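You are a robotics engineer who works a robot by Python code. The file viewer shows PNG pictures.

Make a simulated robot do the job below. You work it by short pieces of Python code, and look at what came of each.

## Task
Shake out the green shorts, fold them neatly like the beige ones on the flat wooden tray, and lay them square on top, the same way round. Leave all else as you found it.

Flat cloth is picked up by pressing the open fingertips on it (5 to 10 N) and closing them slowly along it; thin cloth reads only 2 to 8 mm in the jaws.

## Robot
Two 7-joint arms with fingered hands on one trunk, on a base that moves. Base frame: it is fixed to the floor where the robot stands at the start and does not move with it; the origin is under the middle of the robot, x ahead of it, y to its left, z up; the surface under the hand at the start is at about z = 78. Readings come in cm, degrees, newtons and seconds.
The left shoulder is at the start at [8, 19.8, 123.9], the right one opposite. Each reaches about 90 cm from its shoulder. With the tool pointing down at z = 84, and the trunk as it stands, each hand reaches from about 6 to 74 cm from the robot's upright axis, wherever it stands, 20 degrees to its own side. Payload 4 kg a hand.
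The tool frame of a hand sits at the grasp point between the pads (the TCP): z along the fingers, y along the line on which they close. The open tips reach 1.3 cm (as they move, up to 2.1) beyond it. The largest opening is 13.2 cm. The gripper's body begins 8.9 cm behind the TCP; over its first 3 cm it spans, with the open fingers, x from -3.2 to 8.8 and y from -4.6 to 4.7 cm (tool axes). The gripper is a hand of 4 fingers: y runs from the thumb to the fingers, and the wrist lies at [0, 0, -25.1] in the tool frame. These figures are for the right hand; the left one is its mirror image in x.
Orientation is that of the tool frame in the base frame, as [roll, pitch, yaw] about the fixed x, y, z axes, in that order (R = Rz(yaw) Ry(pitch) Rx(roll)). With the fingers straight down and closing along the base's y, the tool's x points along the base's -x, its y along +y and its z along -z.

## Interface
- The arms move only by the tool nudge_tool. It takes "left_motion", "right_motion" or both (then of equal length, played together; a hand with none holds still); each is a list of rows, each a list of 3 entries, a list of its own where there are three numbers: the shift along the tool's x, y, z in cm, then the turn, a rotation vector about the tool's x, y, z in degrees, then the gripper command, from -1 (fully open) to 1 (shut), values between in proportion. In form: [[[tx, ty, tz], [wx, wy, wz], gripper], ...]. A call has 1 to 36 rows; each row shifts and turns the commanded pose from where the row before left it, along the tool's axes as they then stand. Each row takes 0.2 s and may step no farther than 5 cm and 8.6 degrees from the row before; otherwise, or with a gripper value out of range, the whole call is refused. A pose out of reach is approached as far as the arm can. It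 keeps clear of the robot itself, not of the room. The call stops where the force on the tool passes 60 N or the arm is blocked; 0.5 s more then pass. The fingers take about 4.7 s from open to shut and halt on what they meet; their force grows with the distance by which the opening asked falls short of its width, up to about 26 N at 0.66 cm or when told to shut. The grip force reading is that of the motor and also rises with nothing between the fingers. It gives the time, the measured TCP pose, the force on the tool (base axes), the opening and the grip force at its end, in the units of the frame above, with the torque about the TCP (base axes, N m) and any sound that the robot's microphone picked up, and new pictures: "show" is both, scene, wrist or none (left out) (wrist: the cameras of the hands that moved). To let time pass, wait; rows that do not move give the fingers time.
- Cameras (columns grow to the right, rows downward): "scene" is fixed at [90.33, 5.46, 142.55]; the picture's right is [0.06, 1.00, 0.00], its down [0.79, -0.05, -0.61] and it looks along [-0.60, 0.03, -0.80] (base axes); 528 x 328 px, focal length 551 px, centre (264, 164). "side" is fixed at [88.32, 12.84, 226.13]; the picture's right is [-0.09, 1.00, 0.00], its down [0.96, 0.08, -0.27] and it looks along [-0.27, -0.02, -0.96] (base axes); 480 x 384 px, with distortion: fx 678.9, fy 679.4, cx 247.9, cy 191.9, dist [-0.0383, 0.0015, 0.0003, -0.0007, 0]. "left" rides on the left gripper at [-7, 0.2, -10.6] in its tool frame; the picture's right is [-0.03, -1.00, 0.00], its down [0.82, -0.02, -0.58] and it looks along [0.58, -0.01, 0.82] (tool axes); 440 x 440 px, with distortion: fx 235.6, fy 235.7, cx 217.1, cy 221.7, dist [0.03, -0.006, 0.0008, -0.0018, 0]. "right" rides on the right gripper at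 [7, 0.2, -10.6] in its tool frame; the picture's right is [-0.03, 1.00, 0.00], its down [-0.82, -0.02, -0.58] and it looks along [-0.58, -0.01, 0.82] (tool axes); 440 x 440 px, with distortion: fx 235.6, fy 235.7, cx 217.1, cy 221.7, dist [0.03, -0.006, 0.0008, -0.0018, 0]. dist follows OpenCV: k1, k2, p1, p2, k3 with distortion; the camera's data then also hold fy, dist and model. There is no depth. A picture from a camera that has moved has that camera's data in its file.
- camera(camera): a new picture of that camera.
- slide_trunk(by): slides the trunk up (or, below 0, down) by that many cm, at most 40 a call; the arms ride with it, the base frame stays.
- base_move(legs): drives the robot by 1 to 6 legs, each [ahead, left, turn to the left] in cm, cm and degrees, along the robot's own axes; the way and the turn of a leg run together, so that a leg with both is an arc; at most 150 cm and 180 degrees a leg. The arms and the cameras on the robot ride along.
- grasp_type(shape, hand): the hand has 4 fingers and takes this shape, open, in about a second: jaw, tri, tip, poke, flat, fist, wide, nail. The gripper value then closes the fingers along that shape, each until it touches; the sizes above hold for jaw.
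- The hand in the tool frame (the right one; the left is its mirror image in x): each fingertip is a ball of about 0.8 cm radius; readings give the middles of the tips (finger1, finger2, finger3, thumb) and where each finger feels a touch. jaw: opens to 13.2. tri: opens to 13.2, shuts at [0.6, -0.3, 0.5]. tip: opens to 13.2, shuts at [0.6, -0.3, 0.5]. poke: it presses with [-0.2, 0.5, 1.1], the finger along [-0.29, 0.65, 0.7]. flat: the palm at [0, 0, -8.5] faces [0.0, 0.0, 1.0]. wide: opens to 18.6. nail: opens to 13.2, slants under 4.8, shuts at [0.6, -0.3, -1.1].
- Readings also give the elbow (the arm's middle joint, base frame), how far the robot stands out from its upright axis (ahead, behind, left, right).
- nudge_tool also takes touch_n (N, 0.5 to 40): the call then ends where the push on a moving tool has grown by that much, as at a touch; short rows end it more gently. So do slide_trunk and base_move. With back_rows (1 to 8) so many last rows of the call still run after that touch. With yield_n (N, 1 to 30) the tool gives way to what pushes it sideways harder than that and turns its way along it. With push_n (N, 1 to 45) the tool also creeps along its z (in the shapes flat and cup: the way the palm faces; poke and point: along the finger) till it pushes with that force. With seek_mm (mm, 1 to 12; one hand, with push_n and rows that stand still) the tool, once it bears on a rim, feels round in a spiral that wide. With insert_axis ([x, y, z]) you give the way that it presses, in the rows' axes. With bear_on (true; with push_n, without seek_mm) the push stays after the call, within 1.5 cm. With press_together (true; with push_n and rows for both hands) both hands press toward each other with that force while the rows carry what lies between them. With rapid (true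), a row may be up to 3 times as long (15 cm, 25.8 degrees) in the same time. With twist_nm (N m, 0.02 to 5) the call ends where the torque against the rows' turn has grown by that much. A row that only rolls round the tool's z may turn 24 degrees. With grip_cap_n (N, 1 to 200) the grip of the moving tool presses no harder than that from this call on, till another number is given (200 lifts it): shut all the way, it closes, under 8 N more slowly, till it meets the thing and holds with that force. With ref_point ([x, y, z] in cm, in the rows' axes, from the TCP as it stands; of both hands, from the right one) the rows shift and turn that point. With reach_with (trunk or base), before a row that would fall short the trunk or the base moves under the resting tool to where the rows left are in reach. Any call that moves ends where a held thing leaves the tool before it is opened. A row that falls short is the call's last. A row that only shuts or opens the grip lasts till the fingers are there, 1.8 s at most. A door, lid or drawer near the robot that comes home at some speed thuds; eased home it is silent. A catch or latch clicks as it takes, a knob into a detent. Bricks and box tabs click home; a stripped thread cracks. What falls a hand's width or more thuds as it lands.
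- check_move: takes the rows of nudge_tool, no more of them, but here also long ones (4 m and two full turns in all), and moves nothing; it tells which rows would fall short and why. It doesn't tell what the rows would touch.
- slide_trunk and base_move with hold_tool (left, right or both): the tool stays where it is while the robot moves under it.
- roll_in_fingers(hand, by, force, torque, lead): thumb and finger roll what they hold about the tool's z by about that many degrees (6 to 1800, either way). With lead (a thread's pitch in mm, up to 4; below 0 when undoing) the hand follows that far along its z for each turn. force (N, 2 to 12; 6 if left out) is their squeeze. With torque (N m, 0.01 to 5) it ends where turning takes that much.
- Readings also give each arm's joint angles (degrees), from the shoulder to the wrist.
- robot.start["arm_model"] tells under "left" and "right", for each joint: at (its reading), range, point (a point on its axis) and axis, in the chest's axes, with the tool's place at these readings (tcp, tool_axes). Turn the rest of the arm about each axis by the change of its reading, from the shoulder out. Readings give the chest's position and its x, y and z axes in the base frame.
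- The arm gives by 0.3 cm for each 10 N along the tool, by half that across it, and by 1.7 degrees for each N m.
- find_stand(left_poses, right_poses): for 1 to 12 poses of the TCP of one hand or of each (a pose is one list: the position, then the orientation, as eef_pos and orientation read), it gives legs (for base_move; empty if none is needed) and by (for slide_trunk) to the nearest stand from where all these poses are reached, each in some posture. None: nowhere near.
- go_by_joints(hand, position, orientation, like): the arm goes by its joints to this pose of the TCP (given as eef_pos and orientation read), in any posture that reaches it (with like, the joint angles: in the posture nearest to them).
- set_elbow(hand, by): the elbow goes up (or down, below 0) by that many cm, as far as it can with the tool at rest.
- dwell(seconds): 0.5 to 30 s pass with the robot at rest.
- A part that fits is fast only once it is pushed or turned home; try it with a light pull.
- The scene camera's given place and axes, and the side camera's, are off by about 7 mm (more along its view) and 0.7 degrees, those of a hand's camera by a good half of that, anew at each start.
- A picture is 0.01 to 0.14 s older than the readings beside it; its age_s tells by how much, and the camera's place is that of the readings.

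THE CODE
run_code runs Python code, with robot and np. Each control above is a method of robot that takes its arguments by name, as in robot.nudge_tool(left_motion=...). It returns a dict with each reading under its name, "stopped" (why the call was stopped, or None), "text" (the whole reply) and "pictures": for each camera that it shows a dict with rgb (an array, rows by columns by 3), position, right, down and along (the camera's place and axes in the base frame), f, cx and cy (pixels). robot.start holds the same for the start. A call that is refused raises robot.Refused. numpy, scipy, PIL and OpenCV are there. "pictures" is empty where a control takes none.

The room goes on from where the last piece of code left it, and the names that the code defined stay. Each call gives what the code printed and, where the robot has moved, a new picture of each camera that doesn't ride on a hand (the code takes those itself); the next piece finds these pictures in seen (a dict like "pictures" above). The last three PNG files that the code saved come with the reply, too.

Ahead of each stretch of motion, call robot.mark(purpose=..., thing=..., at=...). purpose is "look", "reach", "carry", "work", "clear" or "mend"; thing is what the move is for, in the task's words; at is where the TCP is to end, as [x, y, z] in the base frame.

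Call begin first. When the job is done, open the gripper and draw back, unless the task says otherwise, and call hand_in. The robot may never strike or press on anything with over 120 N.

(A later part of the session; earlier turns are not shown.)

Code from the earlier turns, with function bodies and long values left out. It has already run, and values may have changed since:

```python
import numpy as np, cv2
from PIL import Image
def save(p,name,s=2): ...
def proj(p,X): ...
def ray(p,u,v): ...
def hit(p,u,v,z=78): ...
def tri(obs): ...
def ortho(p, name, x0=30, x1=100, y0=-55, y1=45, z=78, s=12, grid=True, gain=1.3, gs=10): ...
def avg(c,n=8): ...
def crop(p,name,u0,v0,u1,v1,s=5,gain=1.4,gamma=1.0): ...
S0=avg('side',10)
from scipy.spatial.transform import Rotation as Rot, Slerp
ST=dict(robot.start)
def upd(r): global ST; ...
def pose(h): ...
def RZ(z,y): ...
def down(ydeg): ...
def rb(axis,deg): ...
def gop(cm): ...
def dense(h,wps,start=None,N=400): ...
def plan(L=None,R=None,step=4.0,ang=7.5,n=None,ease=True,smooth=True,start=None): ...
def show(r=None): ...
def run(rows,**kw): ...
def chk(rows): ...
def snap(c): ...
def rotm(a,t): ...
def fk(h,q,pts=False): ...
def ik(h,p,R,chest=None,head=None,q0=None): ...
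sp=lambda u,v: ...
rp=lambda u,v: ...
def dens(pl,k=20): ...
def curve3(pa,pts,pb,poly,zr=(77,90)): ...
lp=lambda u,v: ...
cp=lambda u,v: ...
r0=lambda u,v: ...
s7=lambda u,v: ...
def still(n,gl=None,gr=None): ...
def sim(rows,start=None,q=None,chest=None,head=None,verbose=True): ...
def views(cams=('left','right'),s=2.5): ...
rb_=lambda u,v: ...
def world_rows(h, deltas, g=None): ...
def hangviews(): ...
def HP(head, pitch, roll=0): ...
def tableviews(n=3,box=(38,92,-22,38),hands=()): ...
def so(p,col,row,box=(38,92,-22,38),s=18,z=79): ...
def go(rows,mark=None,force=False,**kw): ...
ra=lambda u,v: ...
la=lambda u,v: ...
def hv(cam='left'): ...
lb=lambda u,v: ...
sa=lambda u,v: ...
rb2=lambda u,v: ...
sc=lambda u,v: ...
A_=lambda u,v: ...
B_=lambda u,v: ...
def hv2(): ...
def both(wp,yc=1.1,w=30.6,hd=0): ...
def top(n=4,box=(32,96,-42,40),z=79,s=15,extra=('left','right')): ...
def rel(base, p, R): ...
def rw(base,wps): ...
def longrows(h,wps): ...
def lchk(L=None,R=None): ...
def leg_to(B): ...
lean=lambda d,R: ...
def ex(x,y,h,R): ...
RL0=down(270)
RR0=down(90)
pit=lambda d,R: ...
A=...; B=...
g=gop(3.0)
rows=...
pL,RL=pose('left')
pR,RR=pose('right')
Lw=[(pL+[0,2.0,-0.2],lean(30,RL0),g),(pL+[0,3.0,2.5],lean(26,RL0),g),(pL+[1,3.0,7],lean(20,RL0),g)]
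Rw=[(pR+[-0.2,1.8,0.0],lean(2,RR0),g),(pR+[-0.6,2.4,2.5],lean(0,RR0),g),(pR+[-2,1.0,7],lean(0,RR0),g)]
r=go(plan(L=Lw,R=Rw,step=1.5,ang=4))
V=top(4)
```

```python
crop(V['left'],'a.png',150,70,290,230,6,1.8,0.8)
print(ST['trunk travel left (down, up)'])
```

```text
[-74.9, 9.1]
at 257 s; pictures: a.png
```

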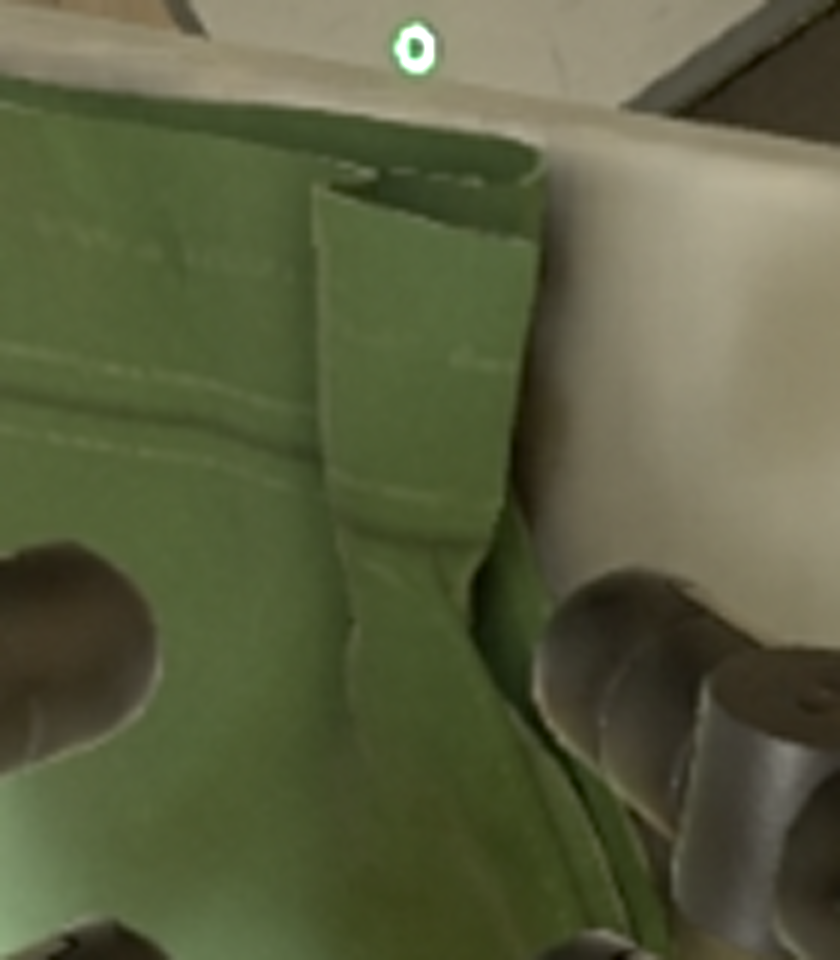

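```python
def RO(th,al=0,be=0):
    # ridge heading th (right hand -> left hand); al: fingers lean to n=th-90; be: fingers lean along the ridge to the left hand's side
    return rb([0,0,1],th-90)*rb([0,1,0],-al)*rb([1,0,0],be)*down(180)
print(RO(90,20,0).apply([0,0,1]).round(2),RO(90,0,20).apply([0,0,1]).round(2),RO(90).apply([1,0,0]).round(2))
u=np.array([np.cos(np.radians(-12)),np.sin(np.radians(-12)),0]); nn=np.array([u[1],-u[0],0])
N=np.array([61,-35.4,0])
PR=N+3.3*u; PL=N+22.1*u
def jpts(h,q,chest,head):
    a,b,J=fk(h,q,True); return (rotm([0,0,1],np.radians(head))@J.T).T+np.array(chest)
q0={'left':[-20,-20,50,70,80,-140,50],'right':[-20,-20,50,70,105,140,-40]}
for B in [(24.56,-1.16,-45),(26,-8,-45),(26,-10,-35),(26,-12,-55)]:
  for cz in (142,):
    print('B',B,cz)
    ch=[B[0],B[1],cz]
    for nm,off,z,al,be in [('hang',26.2,109,0,0),('hang',26.2,109,0,25),('hang',26.2,109,15,25),('mid',13,96,0,10),('end',1,85,-15,0),('end',1,85,0,0)]:
        s=''
        for h,P in (('left',PL),('right',PR)):
            p=P-off*nn+[0,0,z]
            q,e,ea=ik(h,p,RO(-12,al,be),chest=ch,head=B[2],q0=q0[h])
            J=jpts(h,q,ch,B[2])
            s+=f' | {h[0]} e{e:.1f},{ea:.0f} q{q.round(0).astype(int).tolist()} w{J[5].round(0).tolist()}'
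        print(nm,al,be,s)
```

```text
[ 0.34  0.   -0.94] [ 0.    0.34 -0.94] [-0. -1.  0.]
B (24.56, -1.16, -45) 142
hang 0 0  | l e0.0,0 q[19, 7, 75, 29, 57, -144, 161] w[88.0, -14.0, 134.0] | r e0.0,0 q[-56, 35, 26, 58, 106, 164, 39] w[70.0, -10.0, 134.0]
hang 0 25  | l e0.0,0 q[15, -13, 63, 74, 36, -125, 149] w[78.0, -12.0, 132.0] | r e0.0,0 q[-61, 12, 35, 80, 121, 130, 66] w[59.0, -8.0, 132.0]
hang 15 25  | l e0.0,0 q[24, -18, 66, 74, 49, -117, 145] w[79.0, -6.0, 131.0] | r e0.0,0 q[-67, 17, 33, 72, 103, 135, 60] w[61.0, -2.0, 131.0]
mid 0 10  | l e0.0,0 q[3, 13, 40, 49, 32, -113, 157] w[81.0, -26.0, 121.0] | r e0.0,0 q[-43, 10, 30, 68, 137, 121, 58] w[63.0, -22.0, 121.0]
end -15 0  | l e4.6,7 q[-9, 62, -12, 19, 14, -85, 160] w[77.0, -39.0, 112.0] | r e0.0,0 q[-21, 27, 14, 41, 162, 103, 44] w[63.0, -41.0, 109.0]
end 0 0  | l e2.3,3 q[-5, 61, -12, 19, 22, -77, 150] w[81.0, -36.0, 111.0] | r e0.0,0 q[-28, 23, 16, 46, 148, 103, 53] w[64.0, -35.0, 110.0]
B (26, -8, -45) 142
hang 0 0  | l e0.0,0 q[26, -6, 86, 32, 59, -147, 156] w[88.0, -14.0, 134.0] | r e0.0,0 q[-63, 36, 23, 59, 106, 164, 46] w[70.0, -10.0, 134.0]
hang 0 25  | l e0.0,0 q[24, -23, 66, 82, 41, -126, 142] w[78.0, -12.0, 132.0] | r e0.0,0 q[-70, 14, 33, 78, 117, 132, 72] w[59.0, -8.0, 132.0]
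hang 15 25  | l e0.0,0 q[34, -27, 70, 80, 55, -120, 139] w[79.0, -6.0, 131.0] | r e0.0,0 q[-75, 21, 30, 69, 99, 138, 65] w[61.0, -2.0, 131.0]
mid 0 10  | l e0.0,0 q[8, -2, 49, 58, 36, -118, 154] w[81.0, -26.0, 121.0] | r e0.0,0 q[-51, 7, 30, 71, 134, 123, 65] w[63.0, -22.0, 121.0]
end -15 0  | l e1.3,2 q[-7, 60, -12, 19, 15, -89, 160] w[80.0, -44.0, 110.0] | r e0.0,0 q[-28, 15, 21, 50, 161, 107, 50] w[63.0, -41.0, 109.0]
end 0 0  | l e0.0,0 q[-2, 38, 10, 29, 28, -92, 152] w[83.0, -39.0, 110.0] | r e0.0,0 q[-36, 15, 21, 53, 145, 108, 58] w[64.0, -35.0, 110.0]
B (26, -10, -35) 142
hang 0 0  | l e0.0,0 q[15, 1, 80, 31, 59, -146, 156] w[88.0, -14.0, 134.0] | r e0.0,0 q[-58, 26, 39, 53, 106, 164, 50] w[70.0, -10.0, 134.0]
hang 0 25  | l e0.0,0 q[13, -18, 65, 78, 40, -125, 142] w[78.0, -12.0, 132.0] | r e0.0,0 q[-65, 12, 33, 82, 111, 137, 73] w[59.0, -8.0, 132.0]
hang 15 25  | l e0.0,0 q[22, -22, 69, 76, 54, -119, 139] w[79.0, -6.0, 131.0] | r e0.0,0 q[-71, 19, 31, 71, 92, 145, 63] w[61.0, -2.0, 131.0]
mid 0 10  | l e0.0,0 q[-2, 4, 46, 54, 35, -116, 153] w[81.0, -26.0, 121.0] | r e0.0,0 q[-46, 1, 32, 78, 131, 127, 67] w[63.0, -22.0, 121.0]
end -15 0  | l e2.4,4 q[-16, 61, -12, 19, 14, -88, 158] w[79.0, -42.0, 111.0] | r e0.0,0 q[-21, 4, 27, 60, 159, 111, 52] w[63.0, -41.0, 109.0]
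end 0 0  | l e0.1,0 q[-11, 59, -10, 19, 23, -80, 147] w[83.0, -39.0, 110.0] | r e0.0,0 q[-29, 5, 25, 62, 143, 113, 59] w[64.0, -35.0, 110.0]
B (26, -12, -55) 142
hang 0 0  | l e0.0,0 q[45, -16, 93, 36, 61, -149, 149] w[88.0, -14.0, 134.0] | r e0.0,0 q[-74, 47, 17, 48, 122, 145, 63] w[70.0, -10.0, 134.0]
hang 0 25  | l e0.0,0 q[46, -30, 68, 88, 46, -127, 133] w[78.0, -12.0, 132.0] | r e0.0,0 q[-81, 22, 30, 69, 121, 125, 78] w[59.0, -8.0, 132.0]
hang 15 25  | l e0.0,0 q[56, -33, 74, 82, 63, -124, 131] w[79.0, -6.0, 131.0] | r e0.0,0 q[-86, 31, 25, 59, 105, 131, 72] w[61.0, -2.0, 131.0]
mid 0 10  | l e0.0,0 q[26, -15, 55, 67, 38, -121, 148] w[81.0, -26.0, 121.0] | r e0.0,0 q[-64, 16, 27, 63, 136, 119, 70] w[63.0, -22.0, 121.0]
end -15 0  | l e0.0,0 q[7, 27, 19, 34, 23, -108, 162] w[81.0, -45.0, 109.0] | r e0.0,0 q[-42, 23, 17, 44, 163, 102, 55] w[63.0, -41.0, 109.0]
end 0 0  | l e0.0,0 q[14, 13, 30, 43, 33, -104, 152] w[83.0, -39.0, 110.0] | r e0.0,0 q[-49, 24, 16, 46, 148, 103, 64] w[64.0, -35.0, 110.0]
at 257 s; pictures: none, as the robot has not moved
```

```python
def segd(a,b,c,d):
    t=np.linspace(0,1,12)[:,None]; P=a+(b-a)*t; Q=c+(d-c)*t
    return np.linalg.norm(P[:,None]-Q[None],axis=2).min()
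RAD=[7,7.5,6.5,5,5.5,4.5]
def chain(h,q,ch,hd):
    a,b,J=fk(h,q,True); P=np.vstack([J[1:],a-4*b[:,2]]); return (rotm([0,0,1],np.radians(hd))@P.T).T+np.array(ch)
def clear(A,Bc): return min(segd(A[i],A[i+1],Bc[j],Bc[j+1])-RAD[i]-RAD[j] for i in range(6) for j in range(6))
CAM=np.array([90.33,5.46,142.55])
def ev(B,cz,seq,verbose=True):
    q={'left':[60,-40,50,90,80,-140,100],'right':[-60,10,30,60,105,140,-30]}; out=[]
    for nm,(pl,Rl),(pr,Rr) in seq:
        ch=[B[0],B[1],cz]; E={};C={}
        for h,p,R in (('left',pl,Rl),('right',pr,Rr)):
            q[h],e,ea=ik(h,p,R,chest=ch,head=B[2],q0=q[h]); E[h]=max(e,ea/2); C[h]=chain(h,q[h],ch,B[2])
        c=clear(C['left'],C['right']); dc=min(np.linalg.norm(C['left'][i]-CAM) for i in (3,4,5))
        out.append((nm,max(E.values()),c,dc))
        if verbose: print(f"{nm:6s} eL{E['left']:.1f} eR{E['right']:.1f} clr{c:.1f} cam{dc:.0f} qL{q['left'].round(0).astype(int).tolist()} qR{q['right'].round(0).astype(int).tolist()} wL{C['left'][4].round(0).tolist()}")
    return out
def pair(M,th,z,tl,tr,half=9.4):
    d=np.array([np.cos(np.radians(th)),np.sin(np.radians(th)),0]); M=np.array([M[0],M[1],z])
    return (M+half*d,RO(th,*tl)),(M-half*d,RO(th,*tr))
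ME=(PL+PR)/2
seq=[('pinch',*pair((66.2,12.1),87,80.3,(0,0),(0,0))),
     ('lift',*pair((66.2,10),80,104,(15,0),(15,0))),
     ('turn',*pair((72,0),35,109,(25,10),(5,10))),
     ('hang',*pair(ME-26.2*nn,-12,108,(25,20),(-5,20))),
     ('mid',*pair(ME-13*nn,-12,95,(12,10),(-5,10))),
     ('end',*pair(ME-2*nn,-12,85,(0,0),(0,0)))]
for B in [(27,0,-55),(27,-4,-45),(27,4,-65),(27,-6,-35)]:
    for cz in (142,137):
        print(B,cz); ev(B,cz,seq)
```

```text
(27, 0, -55) 142
pinch  eL0.0 eR0.6 clr-8.3 cam47 qL[96, -34, 38, 82, 32, -103, 168] qR[-77, 56, -12, 19, 160, 73, 5] wL[67.0, 21.0, 105.0]
lift   eL0.5 eR0.0 clr-10.1 cam36 qL[105, -66, 76, 103, 62, -131, 172] qR[-80, 7, 48, 59, 126, 128, -14] wL[61.0, 21.0, 128.0]
turn   eL0.0 eR0.0 clr-0.5 cam24 qL[71, -56, 78, 100, 66, -128, 165] qR[-70, 6, 54, 63, 120, 146, 10] wL[70.0, 11.0, 131.0]
hang   eL0.0 eR0.0 clr0.7 cam18 qL[42, -25, 67, 79, 65, -121, 145] qR[-64, 12, 39, 73, 131, 129, 64] wL[82.0, -3.0, 129.0]
mid    eL0.0 eR0.0 clr3.4 cam36 qL[18, -5, 49, 59, 41, -108, 152] qR[-47, 12, 28, 65, 145, 117, 56] wL[82.0, -21.0, 119.0]
end    eL0.0 eR0.0 clr2.0 cam43 qL[4, 47, 3, 23, 25, -87, 154] qR[-37, 30, 11, 43, 149, 101, 53] wL[83.0, -38.0, 110.0]
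(27, 0, -55) 137
pinch  eL0.0 eR0.0 clr-7.2 cam47 qL[96, -42, 50, 83, 36, -111, 172] qR[-77, 40, 3, 36, 151, 95, -4] wL[67.0, 21.0, 105.0]
lift   eL2.5 eR0.0 clr-11.4 cam38 qL[107, -66, 78, 106, 66, -136, 172] qR[-80, 7, 57, 56, 120, 137, -20] wL[60.0, 21.0, 126.0]
turn   eL0.0 eR0.0 clr-0.6 cam24 qL[71, -61, 91, 97, 72, -137, 172] qR[-70, 7, 64, 56, 112, 156, 2] wL[70.0, 11.0, 131.0]
hang   eL0.0 eR0.0 clr0.4 cam18 qL[42, -26, 77, 74, 70, -129, 152] qR[-64, 14, 44, 71, 123, 140, 56] wL[82.0, -3.0, 129.0]
mid    eL0.0 eR0.0 clr3.1 cam36 qL[18, -7, 58, 58, 45, -117, 157] qR[-47, 12, 34, 67, 139, 128, 50] wL[82.0, -21.0, 119.0]
end    eL0.0 eR0.0 clr1.3 cam46 qL[4, 35, 21, 28, 31, -101, 160] qR[-37, 25, 19, 49, 143, 114, 46] wL[83.0, -38.0, 110.0]
(27, -4, -45) 142
pinch  eL0.0 eR0.3 clr-5.3 cam47 qL[85, -32, 38, 80, 32, -103, 169] qR[-74, 55, -12, 19, 160, 73, 12] wL[67.0, 21.0, 105.0]
lift   eL0.5 eR0.0 clr-7.3 cam36 qL[93, -66, 80, 98, 60, -130, 172] qR[-78, 6, 51, 57, 123, 129, -7] wL[61.0, 21.0, 128.0]
turn   eL0.0 eR0.0 clr1.8 cam24 qL[62, -56, 81, 95, 65, -127, 163] qR[-68, 2, 58, 63, 117, 147, 17] wL[70.0, 11.0, 131.0]
hang   eL0.0 eR0.0 clr0.5 cam18 qL[33, -24, 70, 74, 65, -120, 143] qR[-62, 7, 43, 75, 126, 132, 69] wL[82.0, -3.0, 129.0]
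mid    eL0.0 eR0.0 clr3.0 cam36 qL[9, -5, 51, 56, 41, -107, 149] qR[-44, 3, 33, 72, 142, 120, 61] wL[82.0, -21.0, 119.0]
end    eL0.0 eR0.0 clr1.9 cam43 qL[-4, 51, -1, 21, 24, -84, 152] qR[-32, 14, 21, 54, 145, 109, 54] wL[83.0, -38.0, 110.0]
(27, -4, -45) 137
pinch  eL0.0 eR0.0 clr-4.0 cam47 qL[85, -42, 55, 77, 35, -110, 172] qR[-74, 38, 5, 38, 151, 97, 3] wL[67.0, 21.0, 105.0]
lift   eL2.4 eR0.0 clr-8.6 cam38 qL[97, -66, 83, 101, 67, -136, 172] qR[-78, 6, 59, 54, 117, 138, -14] wL[60.0, 22.0, 126.0]
turn   eL0.0 eR0.0 clr1.6 cam24 qL[62, -58, 91, 93, 73, -137, 172] qR[-68, 3, 68, 56, 109, 157, 8] wL[70.0, 11.0, 131.0]
hang   eL0.0 eR0.0 clr0.1 cam18 qL[33, -23, 77, 72, 71, -129, 151] qR[-62, 9, 48, 74, 117, 144, 60] wL[82.0, -3.0, 129.0]
mid    eL0.0 eR0.0 clr2.6 cam36 qL[9, -5, 57, 57, 46, -116, 155] qR[-44, 3, 37, 75, 135, 132, 54] wL[82.0, -21.0, 119.0]
end    eL0.0 eR0.0 clr0.9 cam46 qL[-4, 37, 19, 27, 31, -100, 158] qR[-32, 12, 26, 60, 138, 121, 48] wL[83.0, -38.0, 110.0]
(27, 4, -65) 142
pinch  eL0.0 eR1.0 clr-10.6 cam47 qL[106, -35, 38, 83, 32, -102, 167] qR[-80, 56, -12, 19, 160, 72, -2] wL[67.0, 21.0, 105.0]
lift   eL2.2 eR0.0 clr-12.4 cam34 qL[107, -66, 71, 107, 53, -125, 172] qR[-81, 9, 45, 60, 128, 127, -21] wL[63.0, 18.0, 127.0]
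turn   eL0.0 eR0.0 clr-2.7 cam24 qL[81, -58, 78, 101, 66, -128, 164] qR[-71, 11, 49, 62, 123, 145, 4] wL[70.0, 11.0, 131.0]
hang   eL0.0 eR0.0 clr0.9 cam18 qL[52, -26, 68, 79, 65, -121, 145] qR[-66, 17, 35, 69, 136, 126, 59] wL[82.0, -3.0, 129.0]
mid    eL0.0 eR0.0 clr3.6 cam36 qL[27, -6, 50, 59, 41, -108, 152] qR[-50, 23, 22, 57, 149, 112, 52] wL[82.0, -21.0, 119.0]
end    eL0.0 eR0.4 clr2.3 cam43 qL[14, 47, 3, 23, 25, -87, 154] qR[-42, 60, -12, 19, 158, 79, 56] wL[83.0, -38.0, 110.0]
(27, 4, -65) 137
pinch  eL0.0 eR0.0 clr-10.3 cam47 qL[106, -42, 48, 86, 36, -112, 172] qR[-80, 45, 1, 32, 153, 92, -9] wL[67.0, 21.0, 105.0]
lift   eL4.3 eR0.0 clr-12.9 cam36 qL[107, -66, 71, 113, 55, -128, 172] qR[-81, 9, 54, 56, 123, 135, -27] wL[62.0, 18.0, 125.0]
turn   eL0.0 eR0.0 clr-2.8 cam24 qL[81, -63, 90, 99, 72, -136, 172] qR[-71, 12, 59, 55, 116, 154, -4] wL[70.0, 11.0, 131.0]
hang   eL0.0 eR0.0 clr0.6 cam18 qL[52, -27, 78, 75, 70, -129, 152] qR[-66, 20, 41, 67, 129, 136, 53] wL[82.0, -3.0, 129.0]
mid    eL0.0 eR0.0 clr3.3 cam36 qL[27, -8, 58, 58, 45, -117, 157] qR[-50, 22, 28, 59, 143, 122, 47] wL[82.0, -21.0, 119.0]
end    eL0.0 eR0.0 clr1.5 cam46 qL[14, 35, 21, 28, 31, -101, 161] qR[-42, 45, 6, 33, 149, 101, 47] wL[83.0, -38.0, 110.0]
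(27, -6, -35) 142
pinch  eL0.0 eR0.0 clr-0.1 cam47 qL[71, -35, 47, 72, 31, -100, 172] qR[-69, 44, -3, 29, 156, 82, 13] wL[67.0, 21.0, 105.0]
lift   eL1.1 eR0.0 clr-3.2 cam37 qL[79, -66, 81, 96, 58, -126, 172] qR[-73, 3, 53, 59, 121, 131, -3] wL[61.0, 21.0, 127.0]
turn   eL0.0 eR0.0 clr4.6 cam24 qL[48, -54, 83, 91, 62, -124, 164] qR[-64, -3, 61, 66, 114, 150, 19] wL[70.0, 11.0, 131.0]
hang   eL0.0 eR0.0 clr0.9 cam18 qL[22, -20, 70, 69, 63, -118, 142] qR[-57, 2, 45, 80, 121, 136, 71] wL[82.0, -3.0, 129.0]
mid    eL0.0 eR0.0 clr3.2 cam36 qL[-1, 1, 50, 50, 40, -104, 148] qR[-38, -5, 35, 80, 140, 123, 63] wL[82.0, -21.0, 119.0]
end    eL1.0 eR0.0 clr2.1 cam42 qL[-14, 61, -12, 19, 22, -78, 149] qR[-25, 4, 25, 64, 143, 113, 55] wL[82.0, -37.0, 111.0]
(27, -6, -35) 137
pinch  eL0.0 eR0.0 clr1.0 cam47 qL[71, -51, 75, 59, 31, -100, 172] qR[-69, 33, 8, 43, 149, 101, 6] wL[67.0, 21.0, 105.0]
lift   eL2.9 eR0.0 clr-4.2 cam39 qL[83, -66, 83, 99, 64, -132, 172] qR[-73, 3, 62, 55, 114, 140, -11] wL[59.0, 22.0, 126.0]
turn   eL0.0 eR0.0 clr4.8 cam24 qL[48, -56, 94, 88, 69, -133, 172] qR[-64, -2, 73, 57, 105, 160, 11] wL[70.0, 11.0, 131.0]
hang   eL0.0 eR0.0 clr0.6 cam18 qL[22, -19, 77, 66, 68, -126, 149] qR[-57, 4, 51, 78, 111, 149, 60] wL[82.0, -3.0, 129.0]
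mid    eL0.0 eR0.0 clr2.8 cam36 qL[-1, -1, 57, 50, 44, -113, 153] qR[-38, -4, 40, 82, 131, 136, 55] wL[82.0, -21.0, 119.0]
end    eL0.0 eR0.0 clr1.2 cam45 qL[-14, 51, 6, 21, 28, -93, 154] qR[-25, 2, 30, 69, 136, 126, 48] wL[83.0, -38.0, 110.0]
at 257 s; pictures: none, as the robot has not moved
```

```python
def ev2(seq,nsub=4):
    q={h:np.array(ST[h+'_joint angles'],float) for h in ('left','right')}
    prev=(np.array(ST['robot x, y, heading']+[ST['chest position'][2]]),pose('left'),pose('right'))
    for nm,B,Lp,Rp in seq:
        B=np.array(B,float); worst=0; cmin=99
        for t in np.linspace(0,1,nsub+1)[1:]:
            b=prev[0]+(B-prev[0])*t; ch=[b[0],b[1],b[3]]; C={};E={}
            for h,a,c in (('left',prev[1],Lp),('right',prev[2],Rp)):
                p=a[0]+(c[0]-a[0])*t; R=Slerp([0,1],Rot.concatenate([a[1],c[1]]))(t)
                q[h],e,ea=ik(h,p,R,chest=ch,head=b[2],q0=q[h]); E[h]=max(e,ea/2); C[h]=chain(h,q[h],ch,b[2])
            worst=max(worst,*E.values()); cmin=min(cmin,clear(C['left'],C['right']))
        print(f"{nm:6s} err{worst:.1f} clr{cmin:.1f} cam{np.linalg.norm(C['left'][4]-CAM):.0f} qL{q['left'].round(0).astype(int).tolist()} qR{q['right'].round(0).astype(int).tolist()} wL{C['left'][4].round(0).tolist()} maxyL{C['left'][:,1].max():.0f}")
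        prev=(B,Lp,Rp)
B0=[24.56,-1.16,36]; B1=[27,-5,-42]
T=pair((71,1),42,108.5,(25,12),(8,12))
SEQ=[('hover',B0+[134],*pair((66.2,12.1),87,88,(0,0),(0,0))),
     ('pinch',B0+[134],*pair((66.2,12.1),87,80.3,(0,0),(0,0))),
     ('lift1',B0+[134],*pair((66.2,12.1),87,92,(5,0),(5,0))),
     ('trunk',B0+[141],*pair((66.2,12.1),87,99,(5,0),(5,0))),
     ('lift2',B0+[141],*pair((66.2,12.1),85,107,(18,0),(18,0))),
     ('turn',B0+[141],*T),
     ('base',B1+[141],*T),
     ('hang',B1+[141],*pair(ME-26.2*nn,-12,108,(28,18),(-8,20))),
     ('mid',B1+[141],*pair(ME-13*nn,-12,95,(14,10),(-5,10))),
     ('end',B1+[139],*pair(ME-2*nn,-12,85,(0,0),(0,0)))]
ev2(SEQ)
```

```text
hover  err0.0 clr4.7 cam41 qL[-34, 13, 26, 69, 53, -139, -132] qR[3, -48, 70, 83, 131, 133, -13] wL[67.0, 21.0, 113.0] maxyL21
pinch  err0.0 clr7.8 cam47 qL[-34, 17, 15, 65, 40, -119, -145] qR[3, -41, 57, 79, 141, 117, -3] wL[67.0, 21.0, 105.0] maxyL21
lift1  err0.0 clr7.8 cam40 qL[-33, 8, 34, 74, 57, -143, -129] qR[0, -54, 76, 88, 126, 135, -12] wL[65.0, 22.0, 117.0] maxyL22
trunk  err0.0 clr7.8 cam36 qL[-33, 8, 34, 74, 57, -143, -129] qR[0, -54, 76, 88, 126, 135, -12] wL[65.0, 22.0, 124.0] maxyL22
lift2  err0.0 clr7.8 cam37 qL[-32, 0, 42, 87, 61, -145, -129] qR[-11, -64, 83, 101, 113, 138, -7] wL[59.0, 22.0, 131.0] maxyL22
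turn   err0.0 clr7.1 cam27 qL[-45, 26, 17, 82, 47, -122, -172] qR[14, -66, 71, 121, 117, 147, 9] wL[67.0, 12.0, 131.0] maxyL19
base   err0.0 clr2.4 cam27 qL[61, -29, 41, 125, 83, -153, -168] qR[-68, -4, 63, 64, 120, 142, 16] wL[67.0, 12.0, 131.0] maxyL12
hang   err1.5 clr0.1 cam16 qL[32, 25, -12, 125, 104, -164, -172] qR[-60, 4, 46, 76, 128, 133, 71] wL[83.0, -2.0, 131.0] maxyL4
mid    err5.6 clr1.0 cam34 qL[5, 29, -12, 105, 71, -152, -172] qR[-43, -1, 37, 73, 140, 122, 61] wL[82.0, -22.0, 125.0] maxyL4
end    err7.3 clr-1.9 cam53 qL[-11, 41, -12, 70, 43, -129, -172] qR[-31, 8, 28, 59, 141, 117, 51] wL[78.0, -38.0, 115.0] maxyL4
at 257 s; pictures: none, as the robot has not moved
```

```python
FL=rb([0,0,1],180)
def pair(M,th,z,tl,tr,half=9.4):
    d=np.array([np.cos(np.radians(th)),np.sin(np.radians(th)),0]); M=np.array([M[0],M[1],z])
    return (M+half*d,RO(th,*tl)*FL),(M-half*d,RO(th,*tr))
T=pair((71,1),42,108.5,(22,12),(8,12))
SEQ=[('hov0',B0+[134],(np.array([55,21,90.]),down(315)),(np.array([73,14,90.]),down(135))),
     ('hover',B0+[134],*pair((66.2,12.1),87,88,(0,0),(0,0))),
     ('pinch',B0+[134],*pair((66.2,12.1),87,80.3,(0,0),(0,0))),
     ('lift1',B0+[134],*pair((66.2,12.1),87,92,(5,0),(5,0))),
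     ('trunk',B0+[141],*pair((66.2,12.1),87,99,(5,0),(5,0))),
     ('lift2',B0+[141],*pair((66.2,12.1),85,107,(18,0),(18,0))),
     ('turn',B0+[141],*T),
     ('base',B1+[141],*T),
     ('hang',B1+[141],*pair(ME-26.2*nn,-12,108,(28,20),(-8,22))),
     ('mid',B1+[141],*pair(ME-13*nn,-12,95,(14,10),(-5,12))),
     ('end',B1+[139],*pair(ME-2*nn,-12,85,(0,0),(0,0)))]
ev2(SEQ)
# the robot's own check, in the body frame (trunk height folded into z)
def body(seq,sub=1):
    Ls=[];Rs=[]; cz=ST['chest position'][2]; prev=None
    for nm,B,Lp,Rp in seq:
        Bs=[B] if prev is None or prev[:3]==B[:3] else [list(np.array(prev)+(np.array(B)-np.array(prev))*t) for t in (0.25,0.5,0.75,1)]
        for b in Bs:
            Ls.append(rel(b[:3],Lp[0]+[0,0,cz-b[3]],Lp[1])); Rs.append(rel(b[:3],Rp[0]+[0,0,cz-b[3]],Rp[1]))
        prev=B
    return Ls,Rs
Ls,Rs=body(SEQ); 
try: print(lchk(Ls,Rs))
except Exception as e: print(e)
```

```text
hov0   err0.0 clr6.6 cam47 qL[-33, -29, 70, 67, 53, -139, 6] qR[-5, -15, 61, 63, 126, 140, 32] wL[55.0, 21.0, 115.0] maxyL21
hover  err0.0 clr4.4 cam41 qL[-34, 2, 56, 42, 44, -124, 38] qR[3, -49, 72, 82, 131, 132, -12] wL[67.0, 21.0, 113.0] maxyL21
pinch  err0.0 clr7.8 cam47 qL[-34, 6, 43, 40, 35, -109, 30] qR[3, -42, 58, 78, 141, 117, -3] wL[67.0, 21.0, 105.0] maxyL21
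lift1  err0.0 clr7.8 cam40 qL[-33, -4, 64, 48, 46, -127, 40] qR[0, -55, 77, 87, 127, 134, -12] wL[65.0, 22.0, 117.0] maxyL22
trunk  err0.0 clr7.8 cam36 qL[-33, -4, 64, 48, 46, -127, 40] qR[0, -55, 77, 87, 127, 134, -12] wL[65.0, 22.0, 124.0] maxyL22
lift2  err0.0 clr7.8 cam37 qL[-32, -15, 73, 62, 48, -127, 37] qR[-11, -65, 84, 101, 114, 137, -6] wL[59.0, 22.0, 131.0] maxyL22
turn   err0.0 clr7.0 cam26 qL[-46, 13, 53, 51, 40, -112, 2] qR[14, -66, 71, 121, 117, 147, 9] wL[68.0, 11.0, 131.0] maxyL19
base   err0.0 clr2.6 cam26 qL[58, -50, 71, 107, 64, -134, -6] qR[-68, -4, 63, 64, 120, 142, 16] wL[68.0, 11.0, 131.0] maxyL11
hang   err0.0 clr1.1 cam18 qL[32, -17, 59, 81, 72, -126, -32] qR[-60, 2, 46, 78, 128, 130, 73] wL[82.0, -2.0, 129.0] maxyL5
mid    err0.0 clr2.0 cam36 qL[8, -1, 42, 64, 45, -111, -29] qR[-43, -2, 37, 76, 141, 120, 63] wL[82.0, -21.0, 119.0] maxyL4
end    err0.0 clr1.1 cam55 qL[-7, 43, 9, 27, 29, -95, -25] qR[-31, 8, 28, 59, 141, 117, 51] wL[83.0, -38.0, 110.0] maxyL4
right hand would fall short: row 7 (row 7: the arm would meet the robot's body; short by 2.7 cm and 14.0 degrees; another posture of the arm reaches the last pose; with reach_with the robot looks for a place from which the rows are in reach)
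at 257 s; pictures: scene, side
```

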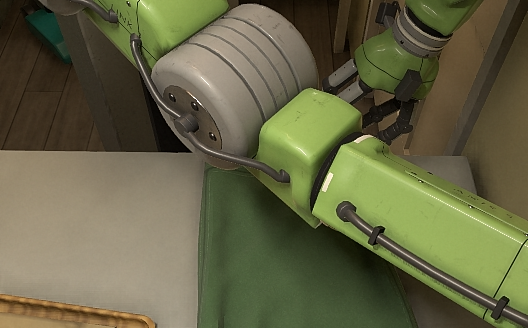

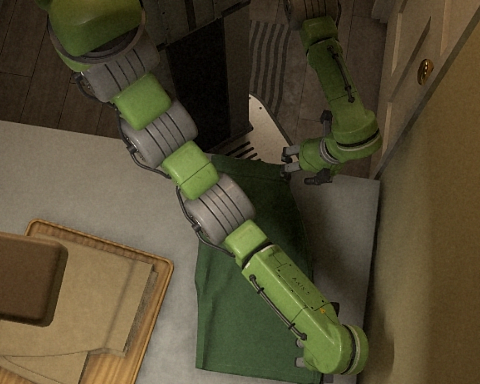

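```python
def mk(T,B1):
    return [('hov0',B0+[134],(np.array([55,21,90.]),down(315)),(np.array([73,14,90.]),down(135))),
     ('hover',B0+[134],*pair((66.2,12.1),87,88,(0,0),(0,0))),
     ('pinch',B0+[134],*pair((66.2,12.1),87,80.3,(0,0),(0,0))),
     ('lift1',B0+[134],*pair((66.2,12.1),87,92,(5,0),(5,0))),
     ('trunk',B0+[141],*pair((66.2,12.1),87,99,(5,0),(5,0))),
     ('lift2',B0+[141],*pair((66.2,12.1),85,105,(12,0),(10,0))),
     ('turn',B0+[141],*T),
     ('base',B1+[141],*T),
     ('hang',B1+[141],*pair(ME-26.2*nn,-12,108,(28,20),(-8,22))),
     ('mid',B1+[141],*pair(ME-13*nn,-12,95,(14,10),(-5,12))),
     ('end',B1+[139],*pair(ME-2*nn,-12,85,(0,0),(0,0)))]
for T,B1 in [(pair((74,3),45,108.5,(22,12),(5,5)),[27,-5,-42]),(pair((75,2),42,108.5,(22,15),(5,8)),[27,-4,-44]),(pair((73,5),52,108.5,(22,10),(8,3)),[27,-5,-40])]:
    S=mk(T,B1); ev2(S)
    Ls,Rs=body(S); print(lchk(Ls,Rs)); print()
```

```text
hov0   err0.0 clr6.6 cam47 qL[-33, -29, 70, 67, 53, -139, 6] qR[-5, -15, 61, 63, 126, 140, 32] wL[55.0, 21.0, 115.0] maxyL21
hover  err0.0 clr4.4 cam41 qL[-34, 2, 56, 42, 44, -124, 38] qR[3, -49, 72, 82, 131, 132, -12] wL[67.0, 21.0, 113.0] maxyL21
pinch  err0.0 clr7.8 cam47 qL[-34, 6, 43, 40, 35, -109, 30] qR[3, -42, 58, 78, 141, 117, -3] wL[67.0, 21.0, 105.0] maxyL21
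lift1  err0.0 clr7.8 cam40 qL[-33, -4, 64, 48, 46, -127, 40] qR[0, -55, 77, 87, 127, 134, -12] wL[65.0, 22.0, 117.0] maxyL22
trunk  err0.0 clr7.8 cam36 qL[-33, -4, 64, 48, 46, -127, 40] qR[0, -55, 77, 87, 127, 134, -12] wL[65.0, 22.0, 124.0] maxyL22
lift2  err0.0 clr7.8 cam35 qL[-33, -10, 72, 54, 49, -131, 40] qR[-4, -62, 86, 92, 118, 141, -12] wL[62.0, 22.0, 130.0] maxyL22
turn   err0.0 clr6.0 cam24 qL[-44, 19, 49, 47, 38, -109, 1] qR[14, -65, 92, 95, 112, 153, 1] wL[70.0, 12.0, 131.0] maxyL19
base   err0.0 clr2.0 cam24 qL[60, -44, 72, 100, 63, -134, -5] qR[-68, 12, 61, 44, 121, 143, 13] wL[70.0, 12.0, 131.0] maxyL12
hang   err0.0 clr1.1 cam18 qL[32, -18, 60, 81, 72, -126, -32] qR[-60, 1, 49, 76, 129, 129, 74] wL[82.0, -2.0, 129.0] maxyL5
mid    err0.0 clr2.0 cam36 qL[8, -1, 43, 64, 45, -111, -29] qR[-43, -3, 39, 73, 142, 119, 63] wL[82.0, -21.0, 119.0] maxyL5
end    err0.0 clr1.1 cam55 qL[-7, 43, 9, 26, 28, -95, -25] qR[-31, 7, 31, 56, 141, 116, 52] wL[83.0, -38.0, 110.0] maxyL4
right hand would fall short: row 7, 8 (row 7: the arm would meet the robot's body; short by 3.8 cm and 20.0 degrees; another posture of the arm reaches the last pose; with reach_with the robot looks for a place from which the rows are in reach)

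hov0   err0.0 clr6.6 cam47 qL[-33, -29, 70, 67, 53, -139, 6] qR[-5, -15, 61, 63, 126, 140, 32] wL[55.0, 21.0, 115.0] maxyL21
hover  err0.0 clr4.4 cam41 qL[-34, 2, 56, 42, 44, -124, 38] qR[3, -49, 72, 82, 131, 132, -12] wL[67.0, 21.0, 113.0] maxyL21
pinch  err0.0 clr7.8 cam47 qL[-34, 6, 43, 40, 35, -109, 30] qR[3, -42, 58, 78, 141, 117, -3] wL[67.0, 21.0, 105.0] maxyL21
lift1  err0.0 clr7.8 cam40 qL[-33, -4, 64, 48, 46, -127, 40] qR[0, -55, 77, 87, 127, 134, -12] wL[65.0, 22.0, 117.0] maxyL22
trunk  err0.0 clr7.8 cam36 qL[-33, -4, 64, 48, 46, -127, 40] qR[0, -55, 77, 87, 127, 134, -12] wL[65.0, 22.0, 124.0] maxyL22
lift2  err0.0 clr7.8 cam35 qL[-33, -10, 72, 54, 49, -131, 40] qR[-4, -62, 86, 92, 118, 141, -12] wL[62.0, 22.0, 130.0] maxyL22
turn   err0.0 clr5.8 cam23 qL[-46, 21, 46, 46, 35, -105, -2] qR[17, -63, 87, 99, 116, 151, 4] wL[71.0, 11.0, 131.0] maxyL19
base   err0.0 clr2.8 cam23 qL[58, -43, 69, 102, 58, -130, -7] qR[-67, 11, 60, 48, 124, 140, 16] wL[71.0, 11.0, 131.0] maxyL11
hang   err0.0 clr1.3 cam18 qL[34, -18, 60, 81, 71, -125, -32] qR[-60, 1, 49, 75, 130, 128, 73] wL[82.0, -2.0, 129.0] maxyL6
mid    err0.0 clr2.2 cam36 qL[9, -1, 43, 64, 45, -111, -28] qR[-43, -2, 40, 71, 143, 118, 62] wL[82.0, -21.0, 119.0] maxyL5
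end    err0.0 clr1.2 cam55 qL[-5, 43, 9, 26, 28, -94, -24] qR[-31, 9, 31, 54, 142, 115, 51] wL[83.0, -38.0, 110.0] maxyL5
right hand would fall short: row 7, 8 (row 7: the arm would meet the robot's body; short by 4.7 cm and 24.0 degrees; another posture of the arm reaches the last pose; with reach_with the robot looks for a place from which the rows are in reach)

hov0   err0.0 clr6.6 cam47 qL[-33, -29, 70, 67, 53, -139, 6] qR[-5, -15, 61, 63, 126, 140, 32] wL[55.0, 21.0, 115.0] maxyL21
hover  err0.0 clr4.4 cam41 qL[-34, 2, 56, 42, 44, -124, 38] qR[3, -49, 72, 82, 131, 132, -12] wL[67.0, 21.0, 113.0] maxyL21
pinch  err0.0 clr7.8 cam47 qL[-34, 6, 43, 40, 35, -109, 30] qR[3, -42, 58, 78, 141, 117, -3] wL[67.0, 21.0, 105.0] maxyL21
lift1  err0.0 clr7.8 cam40 qL[-33, -4, 64, 48, 46, -127, 40] qR[0, -55, 77, 87, 127, 134, -12] wL[65.0, 22.0, 117.0] maxyL22
trunk  err0.0 clr7.8 cam36 qL[-33, -4, 64, 48, 46, -127, 40] qR[0, -55, 77, 87, 127, 134, -12] wL[65.0, 22.0, 124.0] maxyL22
lift2  err0.0 clr7.8 cam35 qL[-33, -10, 72, 54, 49, -131, 40] qR[-4, -62, 86, 92, 118, 141, -12] wL[62.0, 22.0, 130.0] maxyL22
turn   err0.0 clr5.8 cam26 qL[-41, 13, 53, 50, 40, -113, 7] qR[8, -66, 94, 92, 110, 152, -1] wL[69.0, 15.0, 131.0] maxyL19
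base   err0.0 clr1.1 cam26 qL[63, -47, 73, 100, 65, -135, -2] qR[-69, 11, 62, 42, 118, 142, 9] wL[69.0, 15.0, 131.0] maxyL15
hang   err0.0 clr1.4 cam18 qL[29, -16, 59, 80, 71, -125, -32] qR[-59, 0, 50, 77, 128, 130, 74] wL[82.0, -2.0, 129.0] maxyL6
mid    err0.0 clr2.3 cam36 qL[5, 1, 42, 63, 45, -111, -29] qR[-41, -5, 40, 74, 142, 119, 64] wL[82.0, -21.0, 119.0] maxyL5
end    err0.0 clr1.3 cam55 qL[-9, 48, 4, 24, 27, -92, -26] qR[-29, 5, 32, 58, 141, 117, 52] wL[83.0, -38.0, 110.0] maxyL5
right hand would fall short: row 7 (row 7: the arm would meet the robot's body; short by 1.8 cm and 9.0 degrees; another posture of the arm reaches the last pose; with reach_with the robot looks for a place from which the rows are in reach)
at 257 s; pictures: scene, side
```

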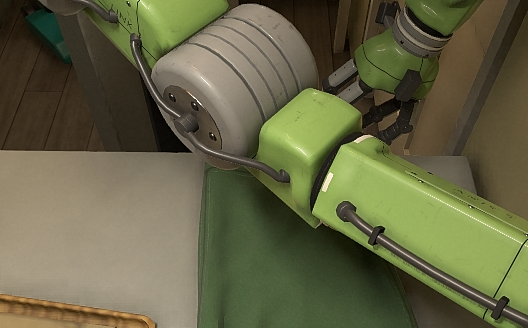

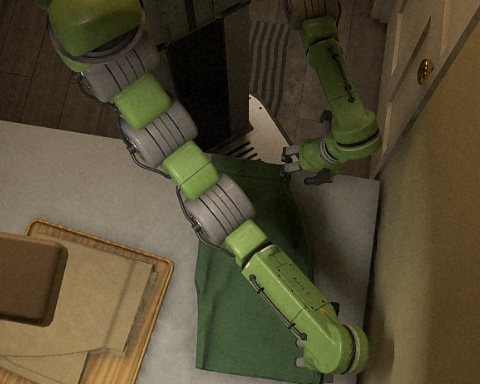

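```python
g=gop(6.5)
Lh,Rh=pair((66.2,12.1),87,87,(0,0),(0,0))
Lw=[(np.array([54,21,89.5]),lean(10,down(312)),g),(Lh[0],Lh[1],g)]
Rw=[(np.array([74,13.5,89.]),down(138),g),(Rh[0],Rh[1],g)]
rows=plan(L=Lw,R=Rw,step=3.5,ang=7.5)
r=go(rows,('reach','green shorts: cross-fold line',Lh[0]))
if r:
    V=top(5,box=(34,92,-12,36),s=18)
    crop(V['scene'],'c.png',0,0,528,328,2.5,1.5,0.8)
```

```text
left p [66.7  21.3  86.93] z [-0.   -0.01 -1.  ] y [ 1.   -0.06  0.  ] open 6.4 gf 0.0 F [1.5, 0.2, -0.6] J [-34.1, 1.8, 55.7, 40.8, 42.1, -121.6, 36.6]
right p [65.69  2.65 86.98] z [ 0.    0.01 -1.  ] y [-1.    0.05  0.  ] open 6.4 gf 0.0 F [0.7, 2.4, -0.1] J [3.7, -48.4, 69.0, 82.9, 133.3, 129.9, -11.5]
t 260.7 stopped None base [24.56, -1.16, 36.0] chest [24.63, -0.87, 134.1]
  > left joints allow a turn about the tool's z of: [220.0, -140.0]
  > right joints allow a turn about the tool's z of: [210.0, -170.0]
at 261 s; pictures: scene, side, a.png, b.png, c.png
```

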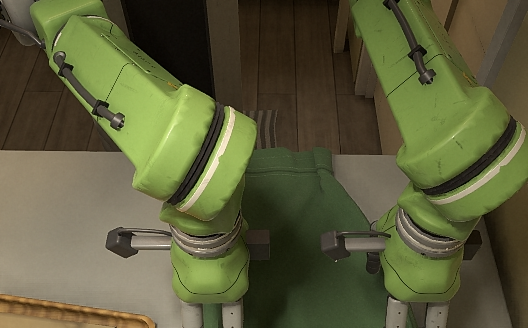

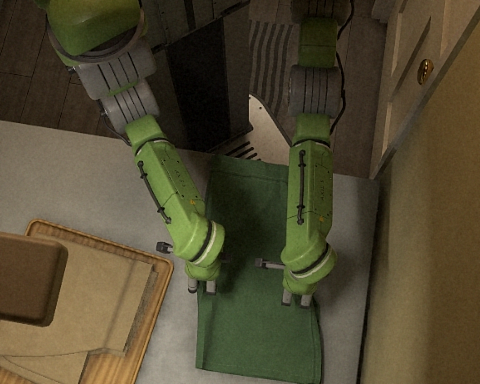

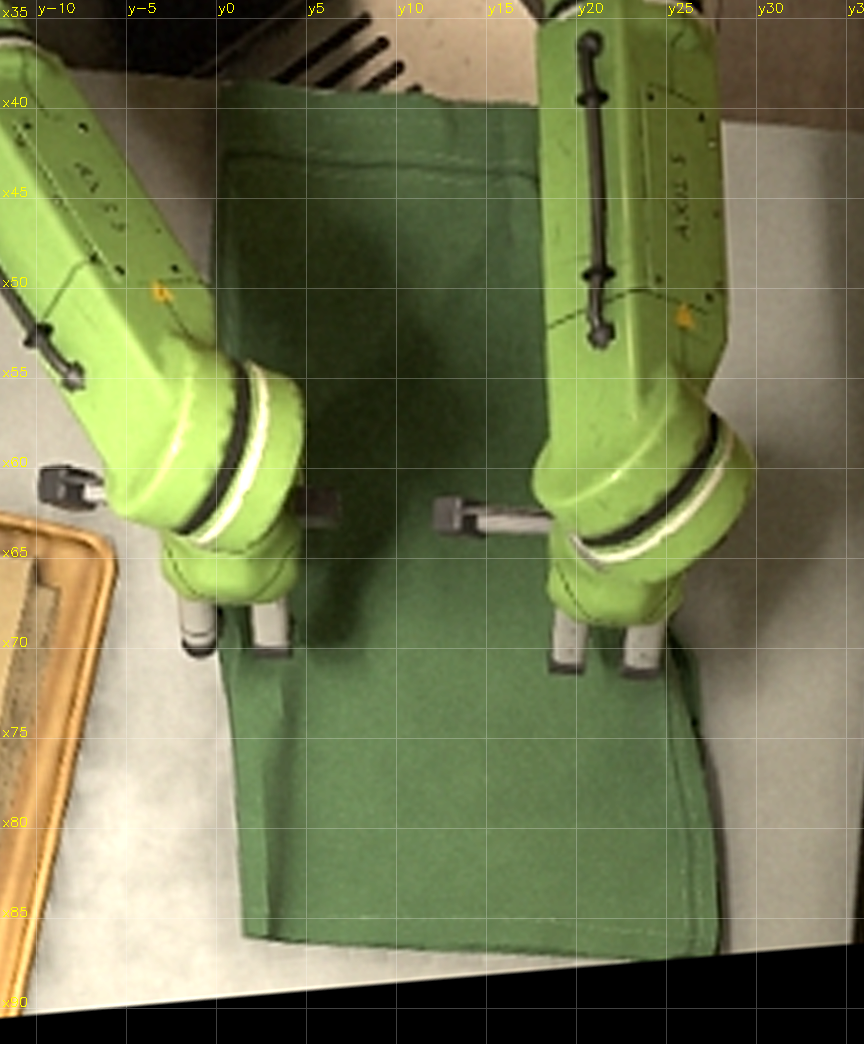

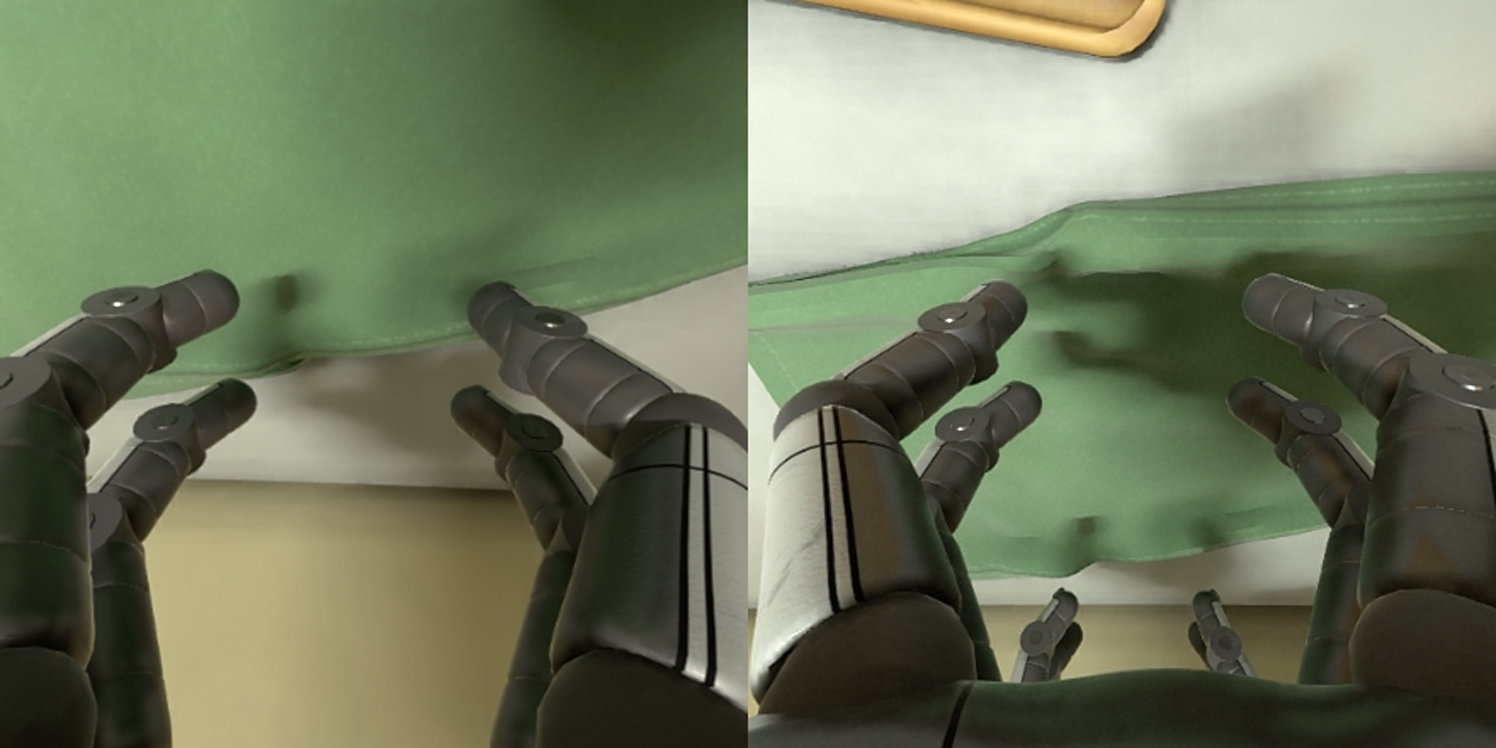

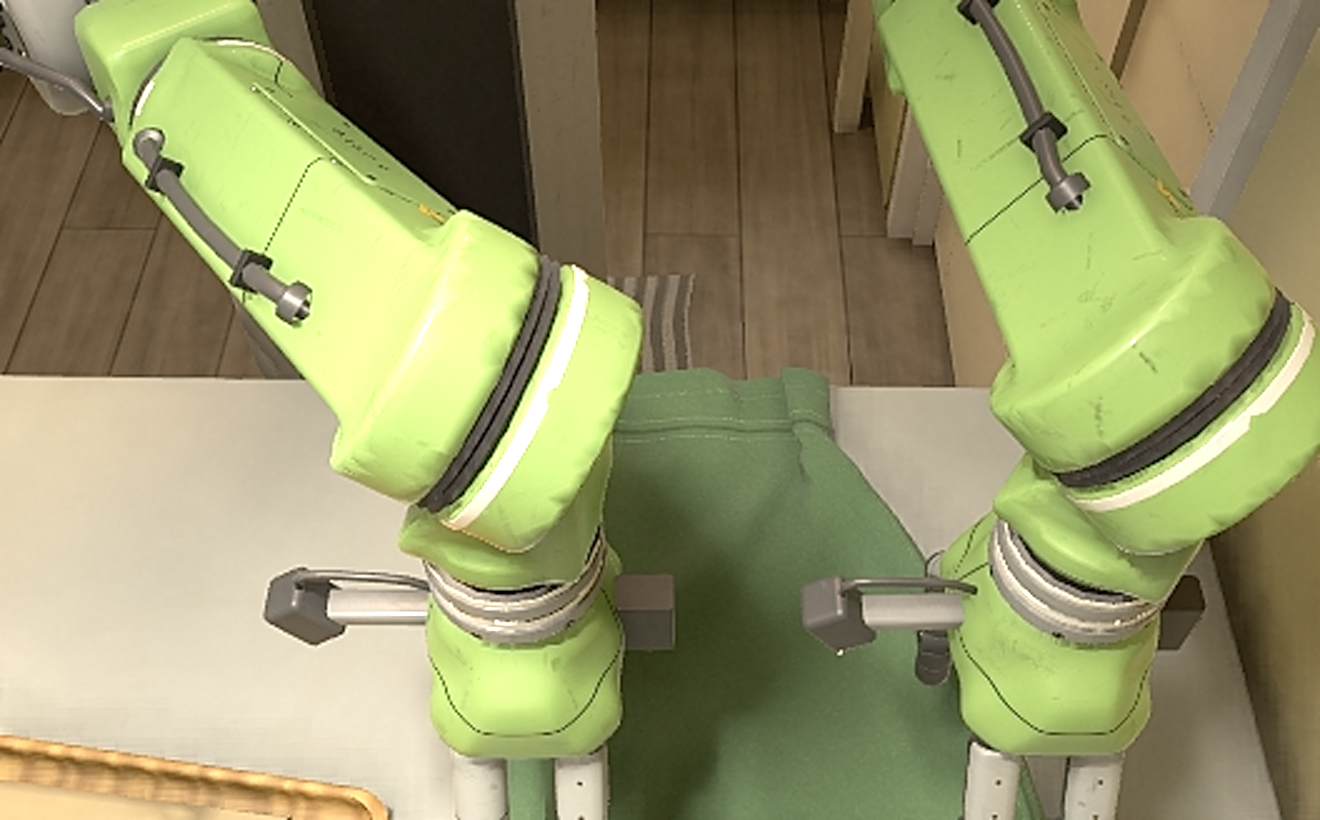

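```python
a=ortho(V['right'],None,50,84,-12,30,z=78.9,s=22,gain=1.4,gs=2)
b=ortho(V['left'],None,50,84,8,34,z=78.9,s=22,gain=1.4,gs=2)
Image.fromarray(np.hstack([a,b])).save('a.png')
ortho(S0,'b.png',54,98,-48,-2,z=81.7,s=20,gain=1.5,gs=5)
print({k:v for k,v in ST.items() if 'tip' in k})
```

```text
{'left_fingertips': [[-1.79, 3.99, 0.5], [1.81, 4.05, 0.48], [1.79, -4.0, 0.51], [-1.75, -4.06, 0.55]], 'right_fingertips': [[1.8, 4.0, 0.47], [-1.87, 4.03, 0.61], [-1.84, -3.95, 0.51], [1.9, -3.98, 0.43]]}
at 261 s; pictures: a.png, b.png
```

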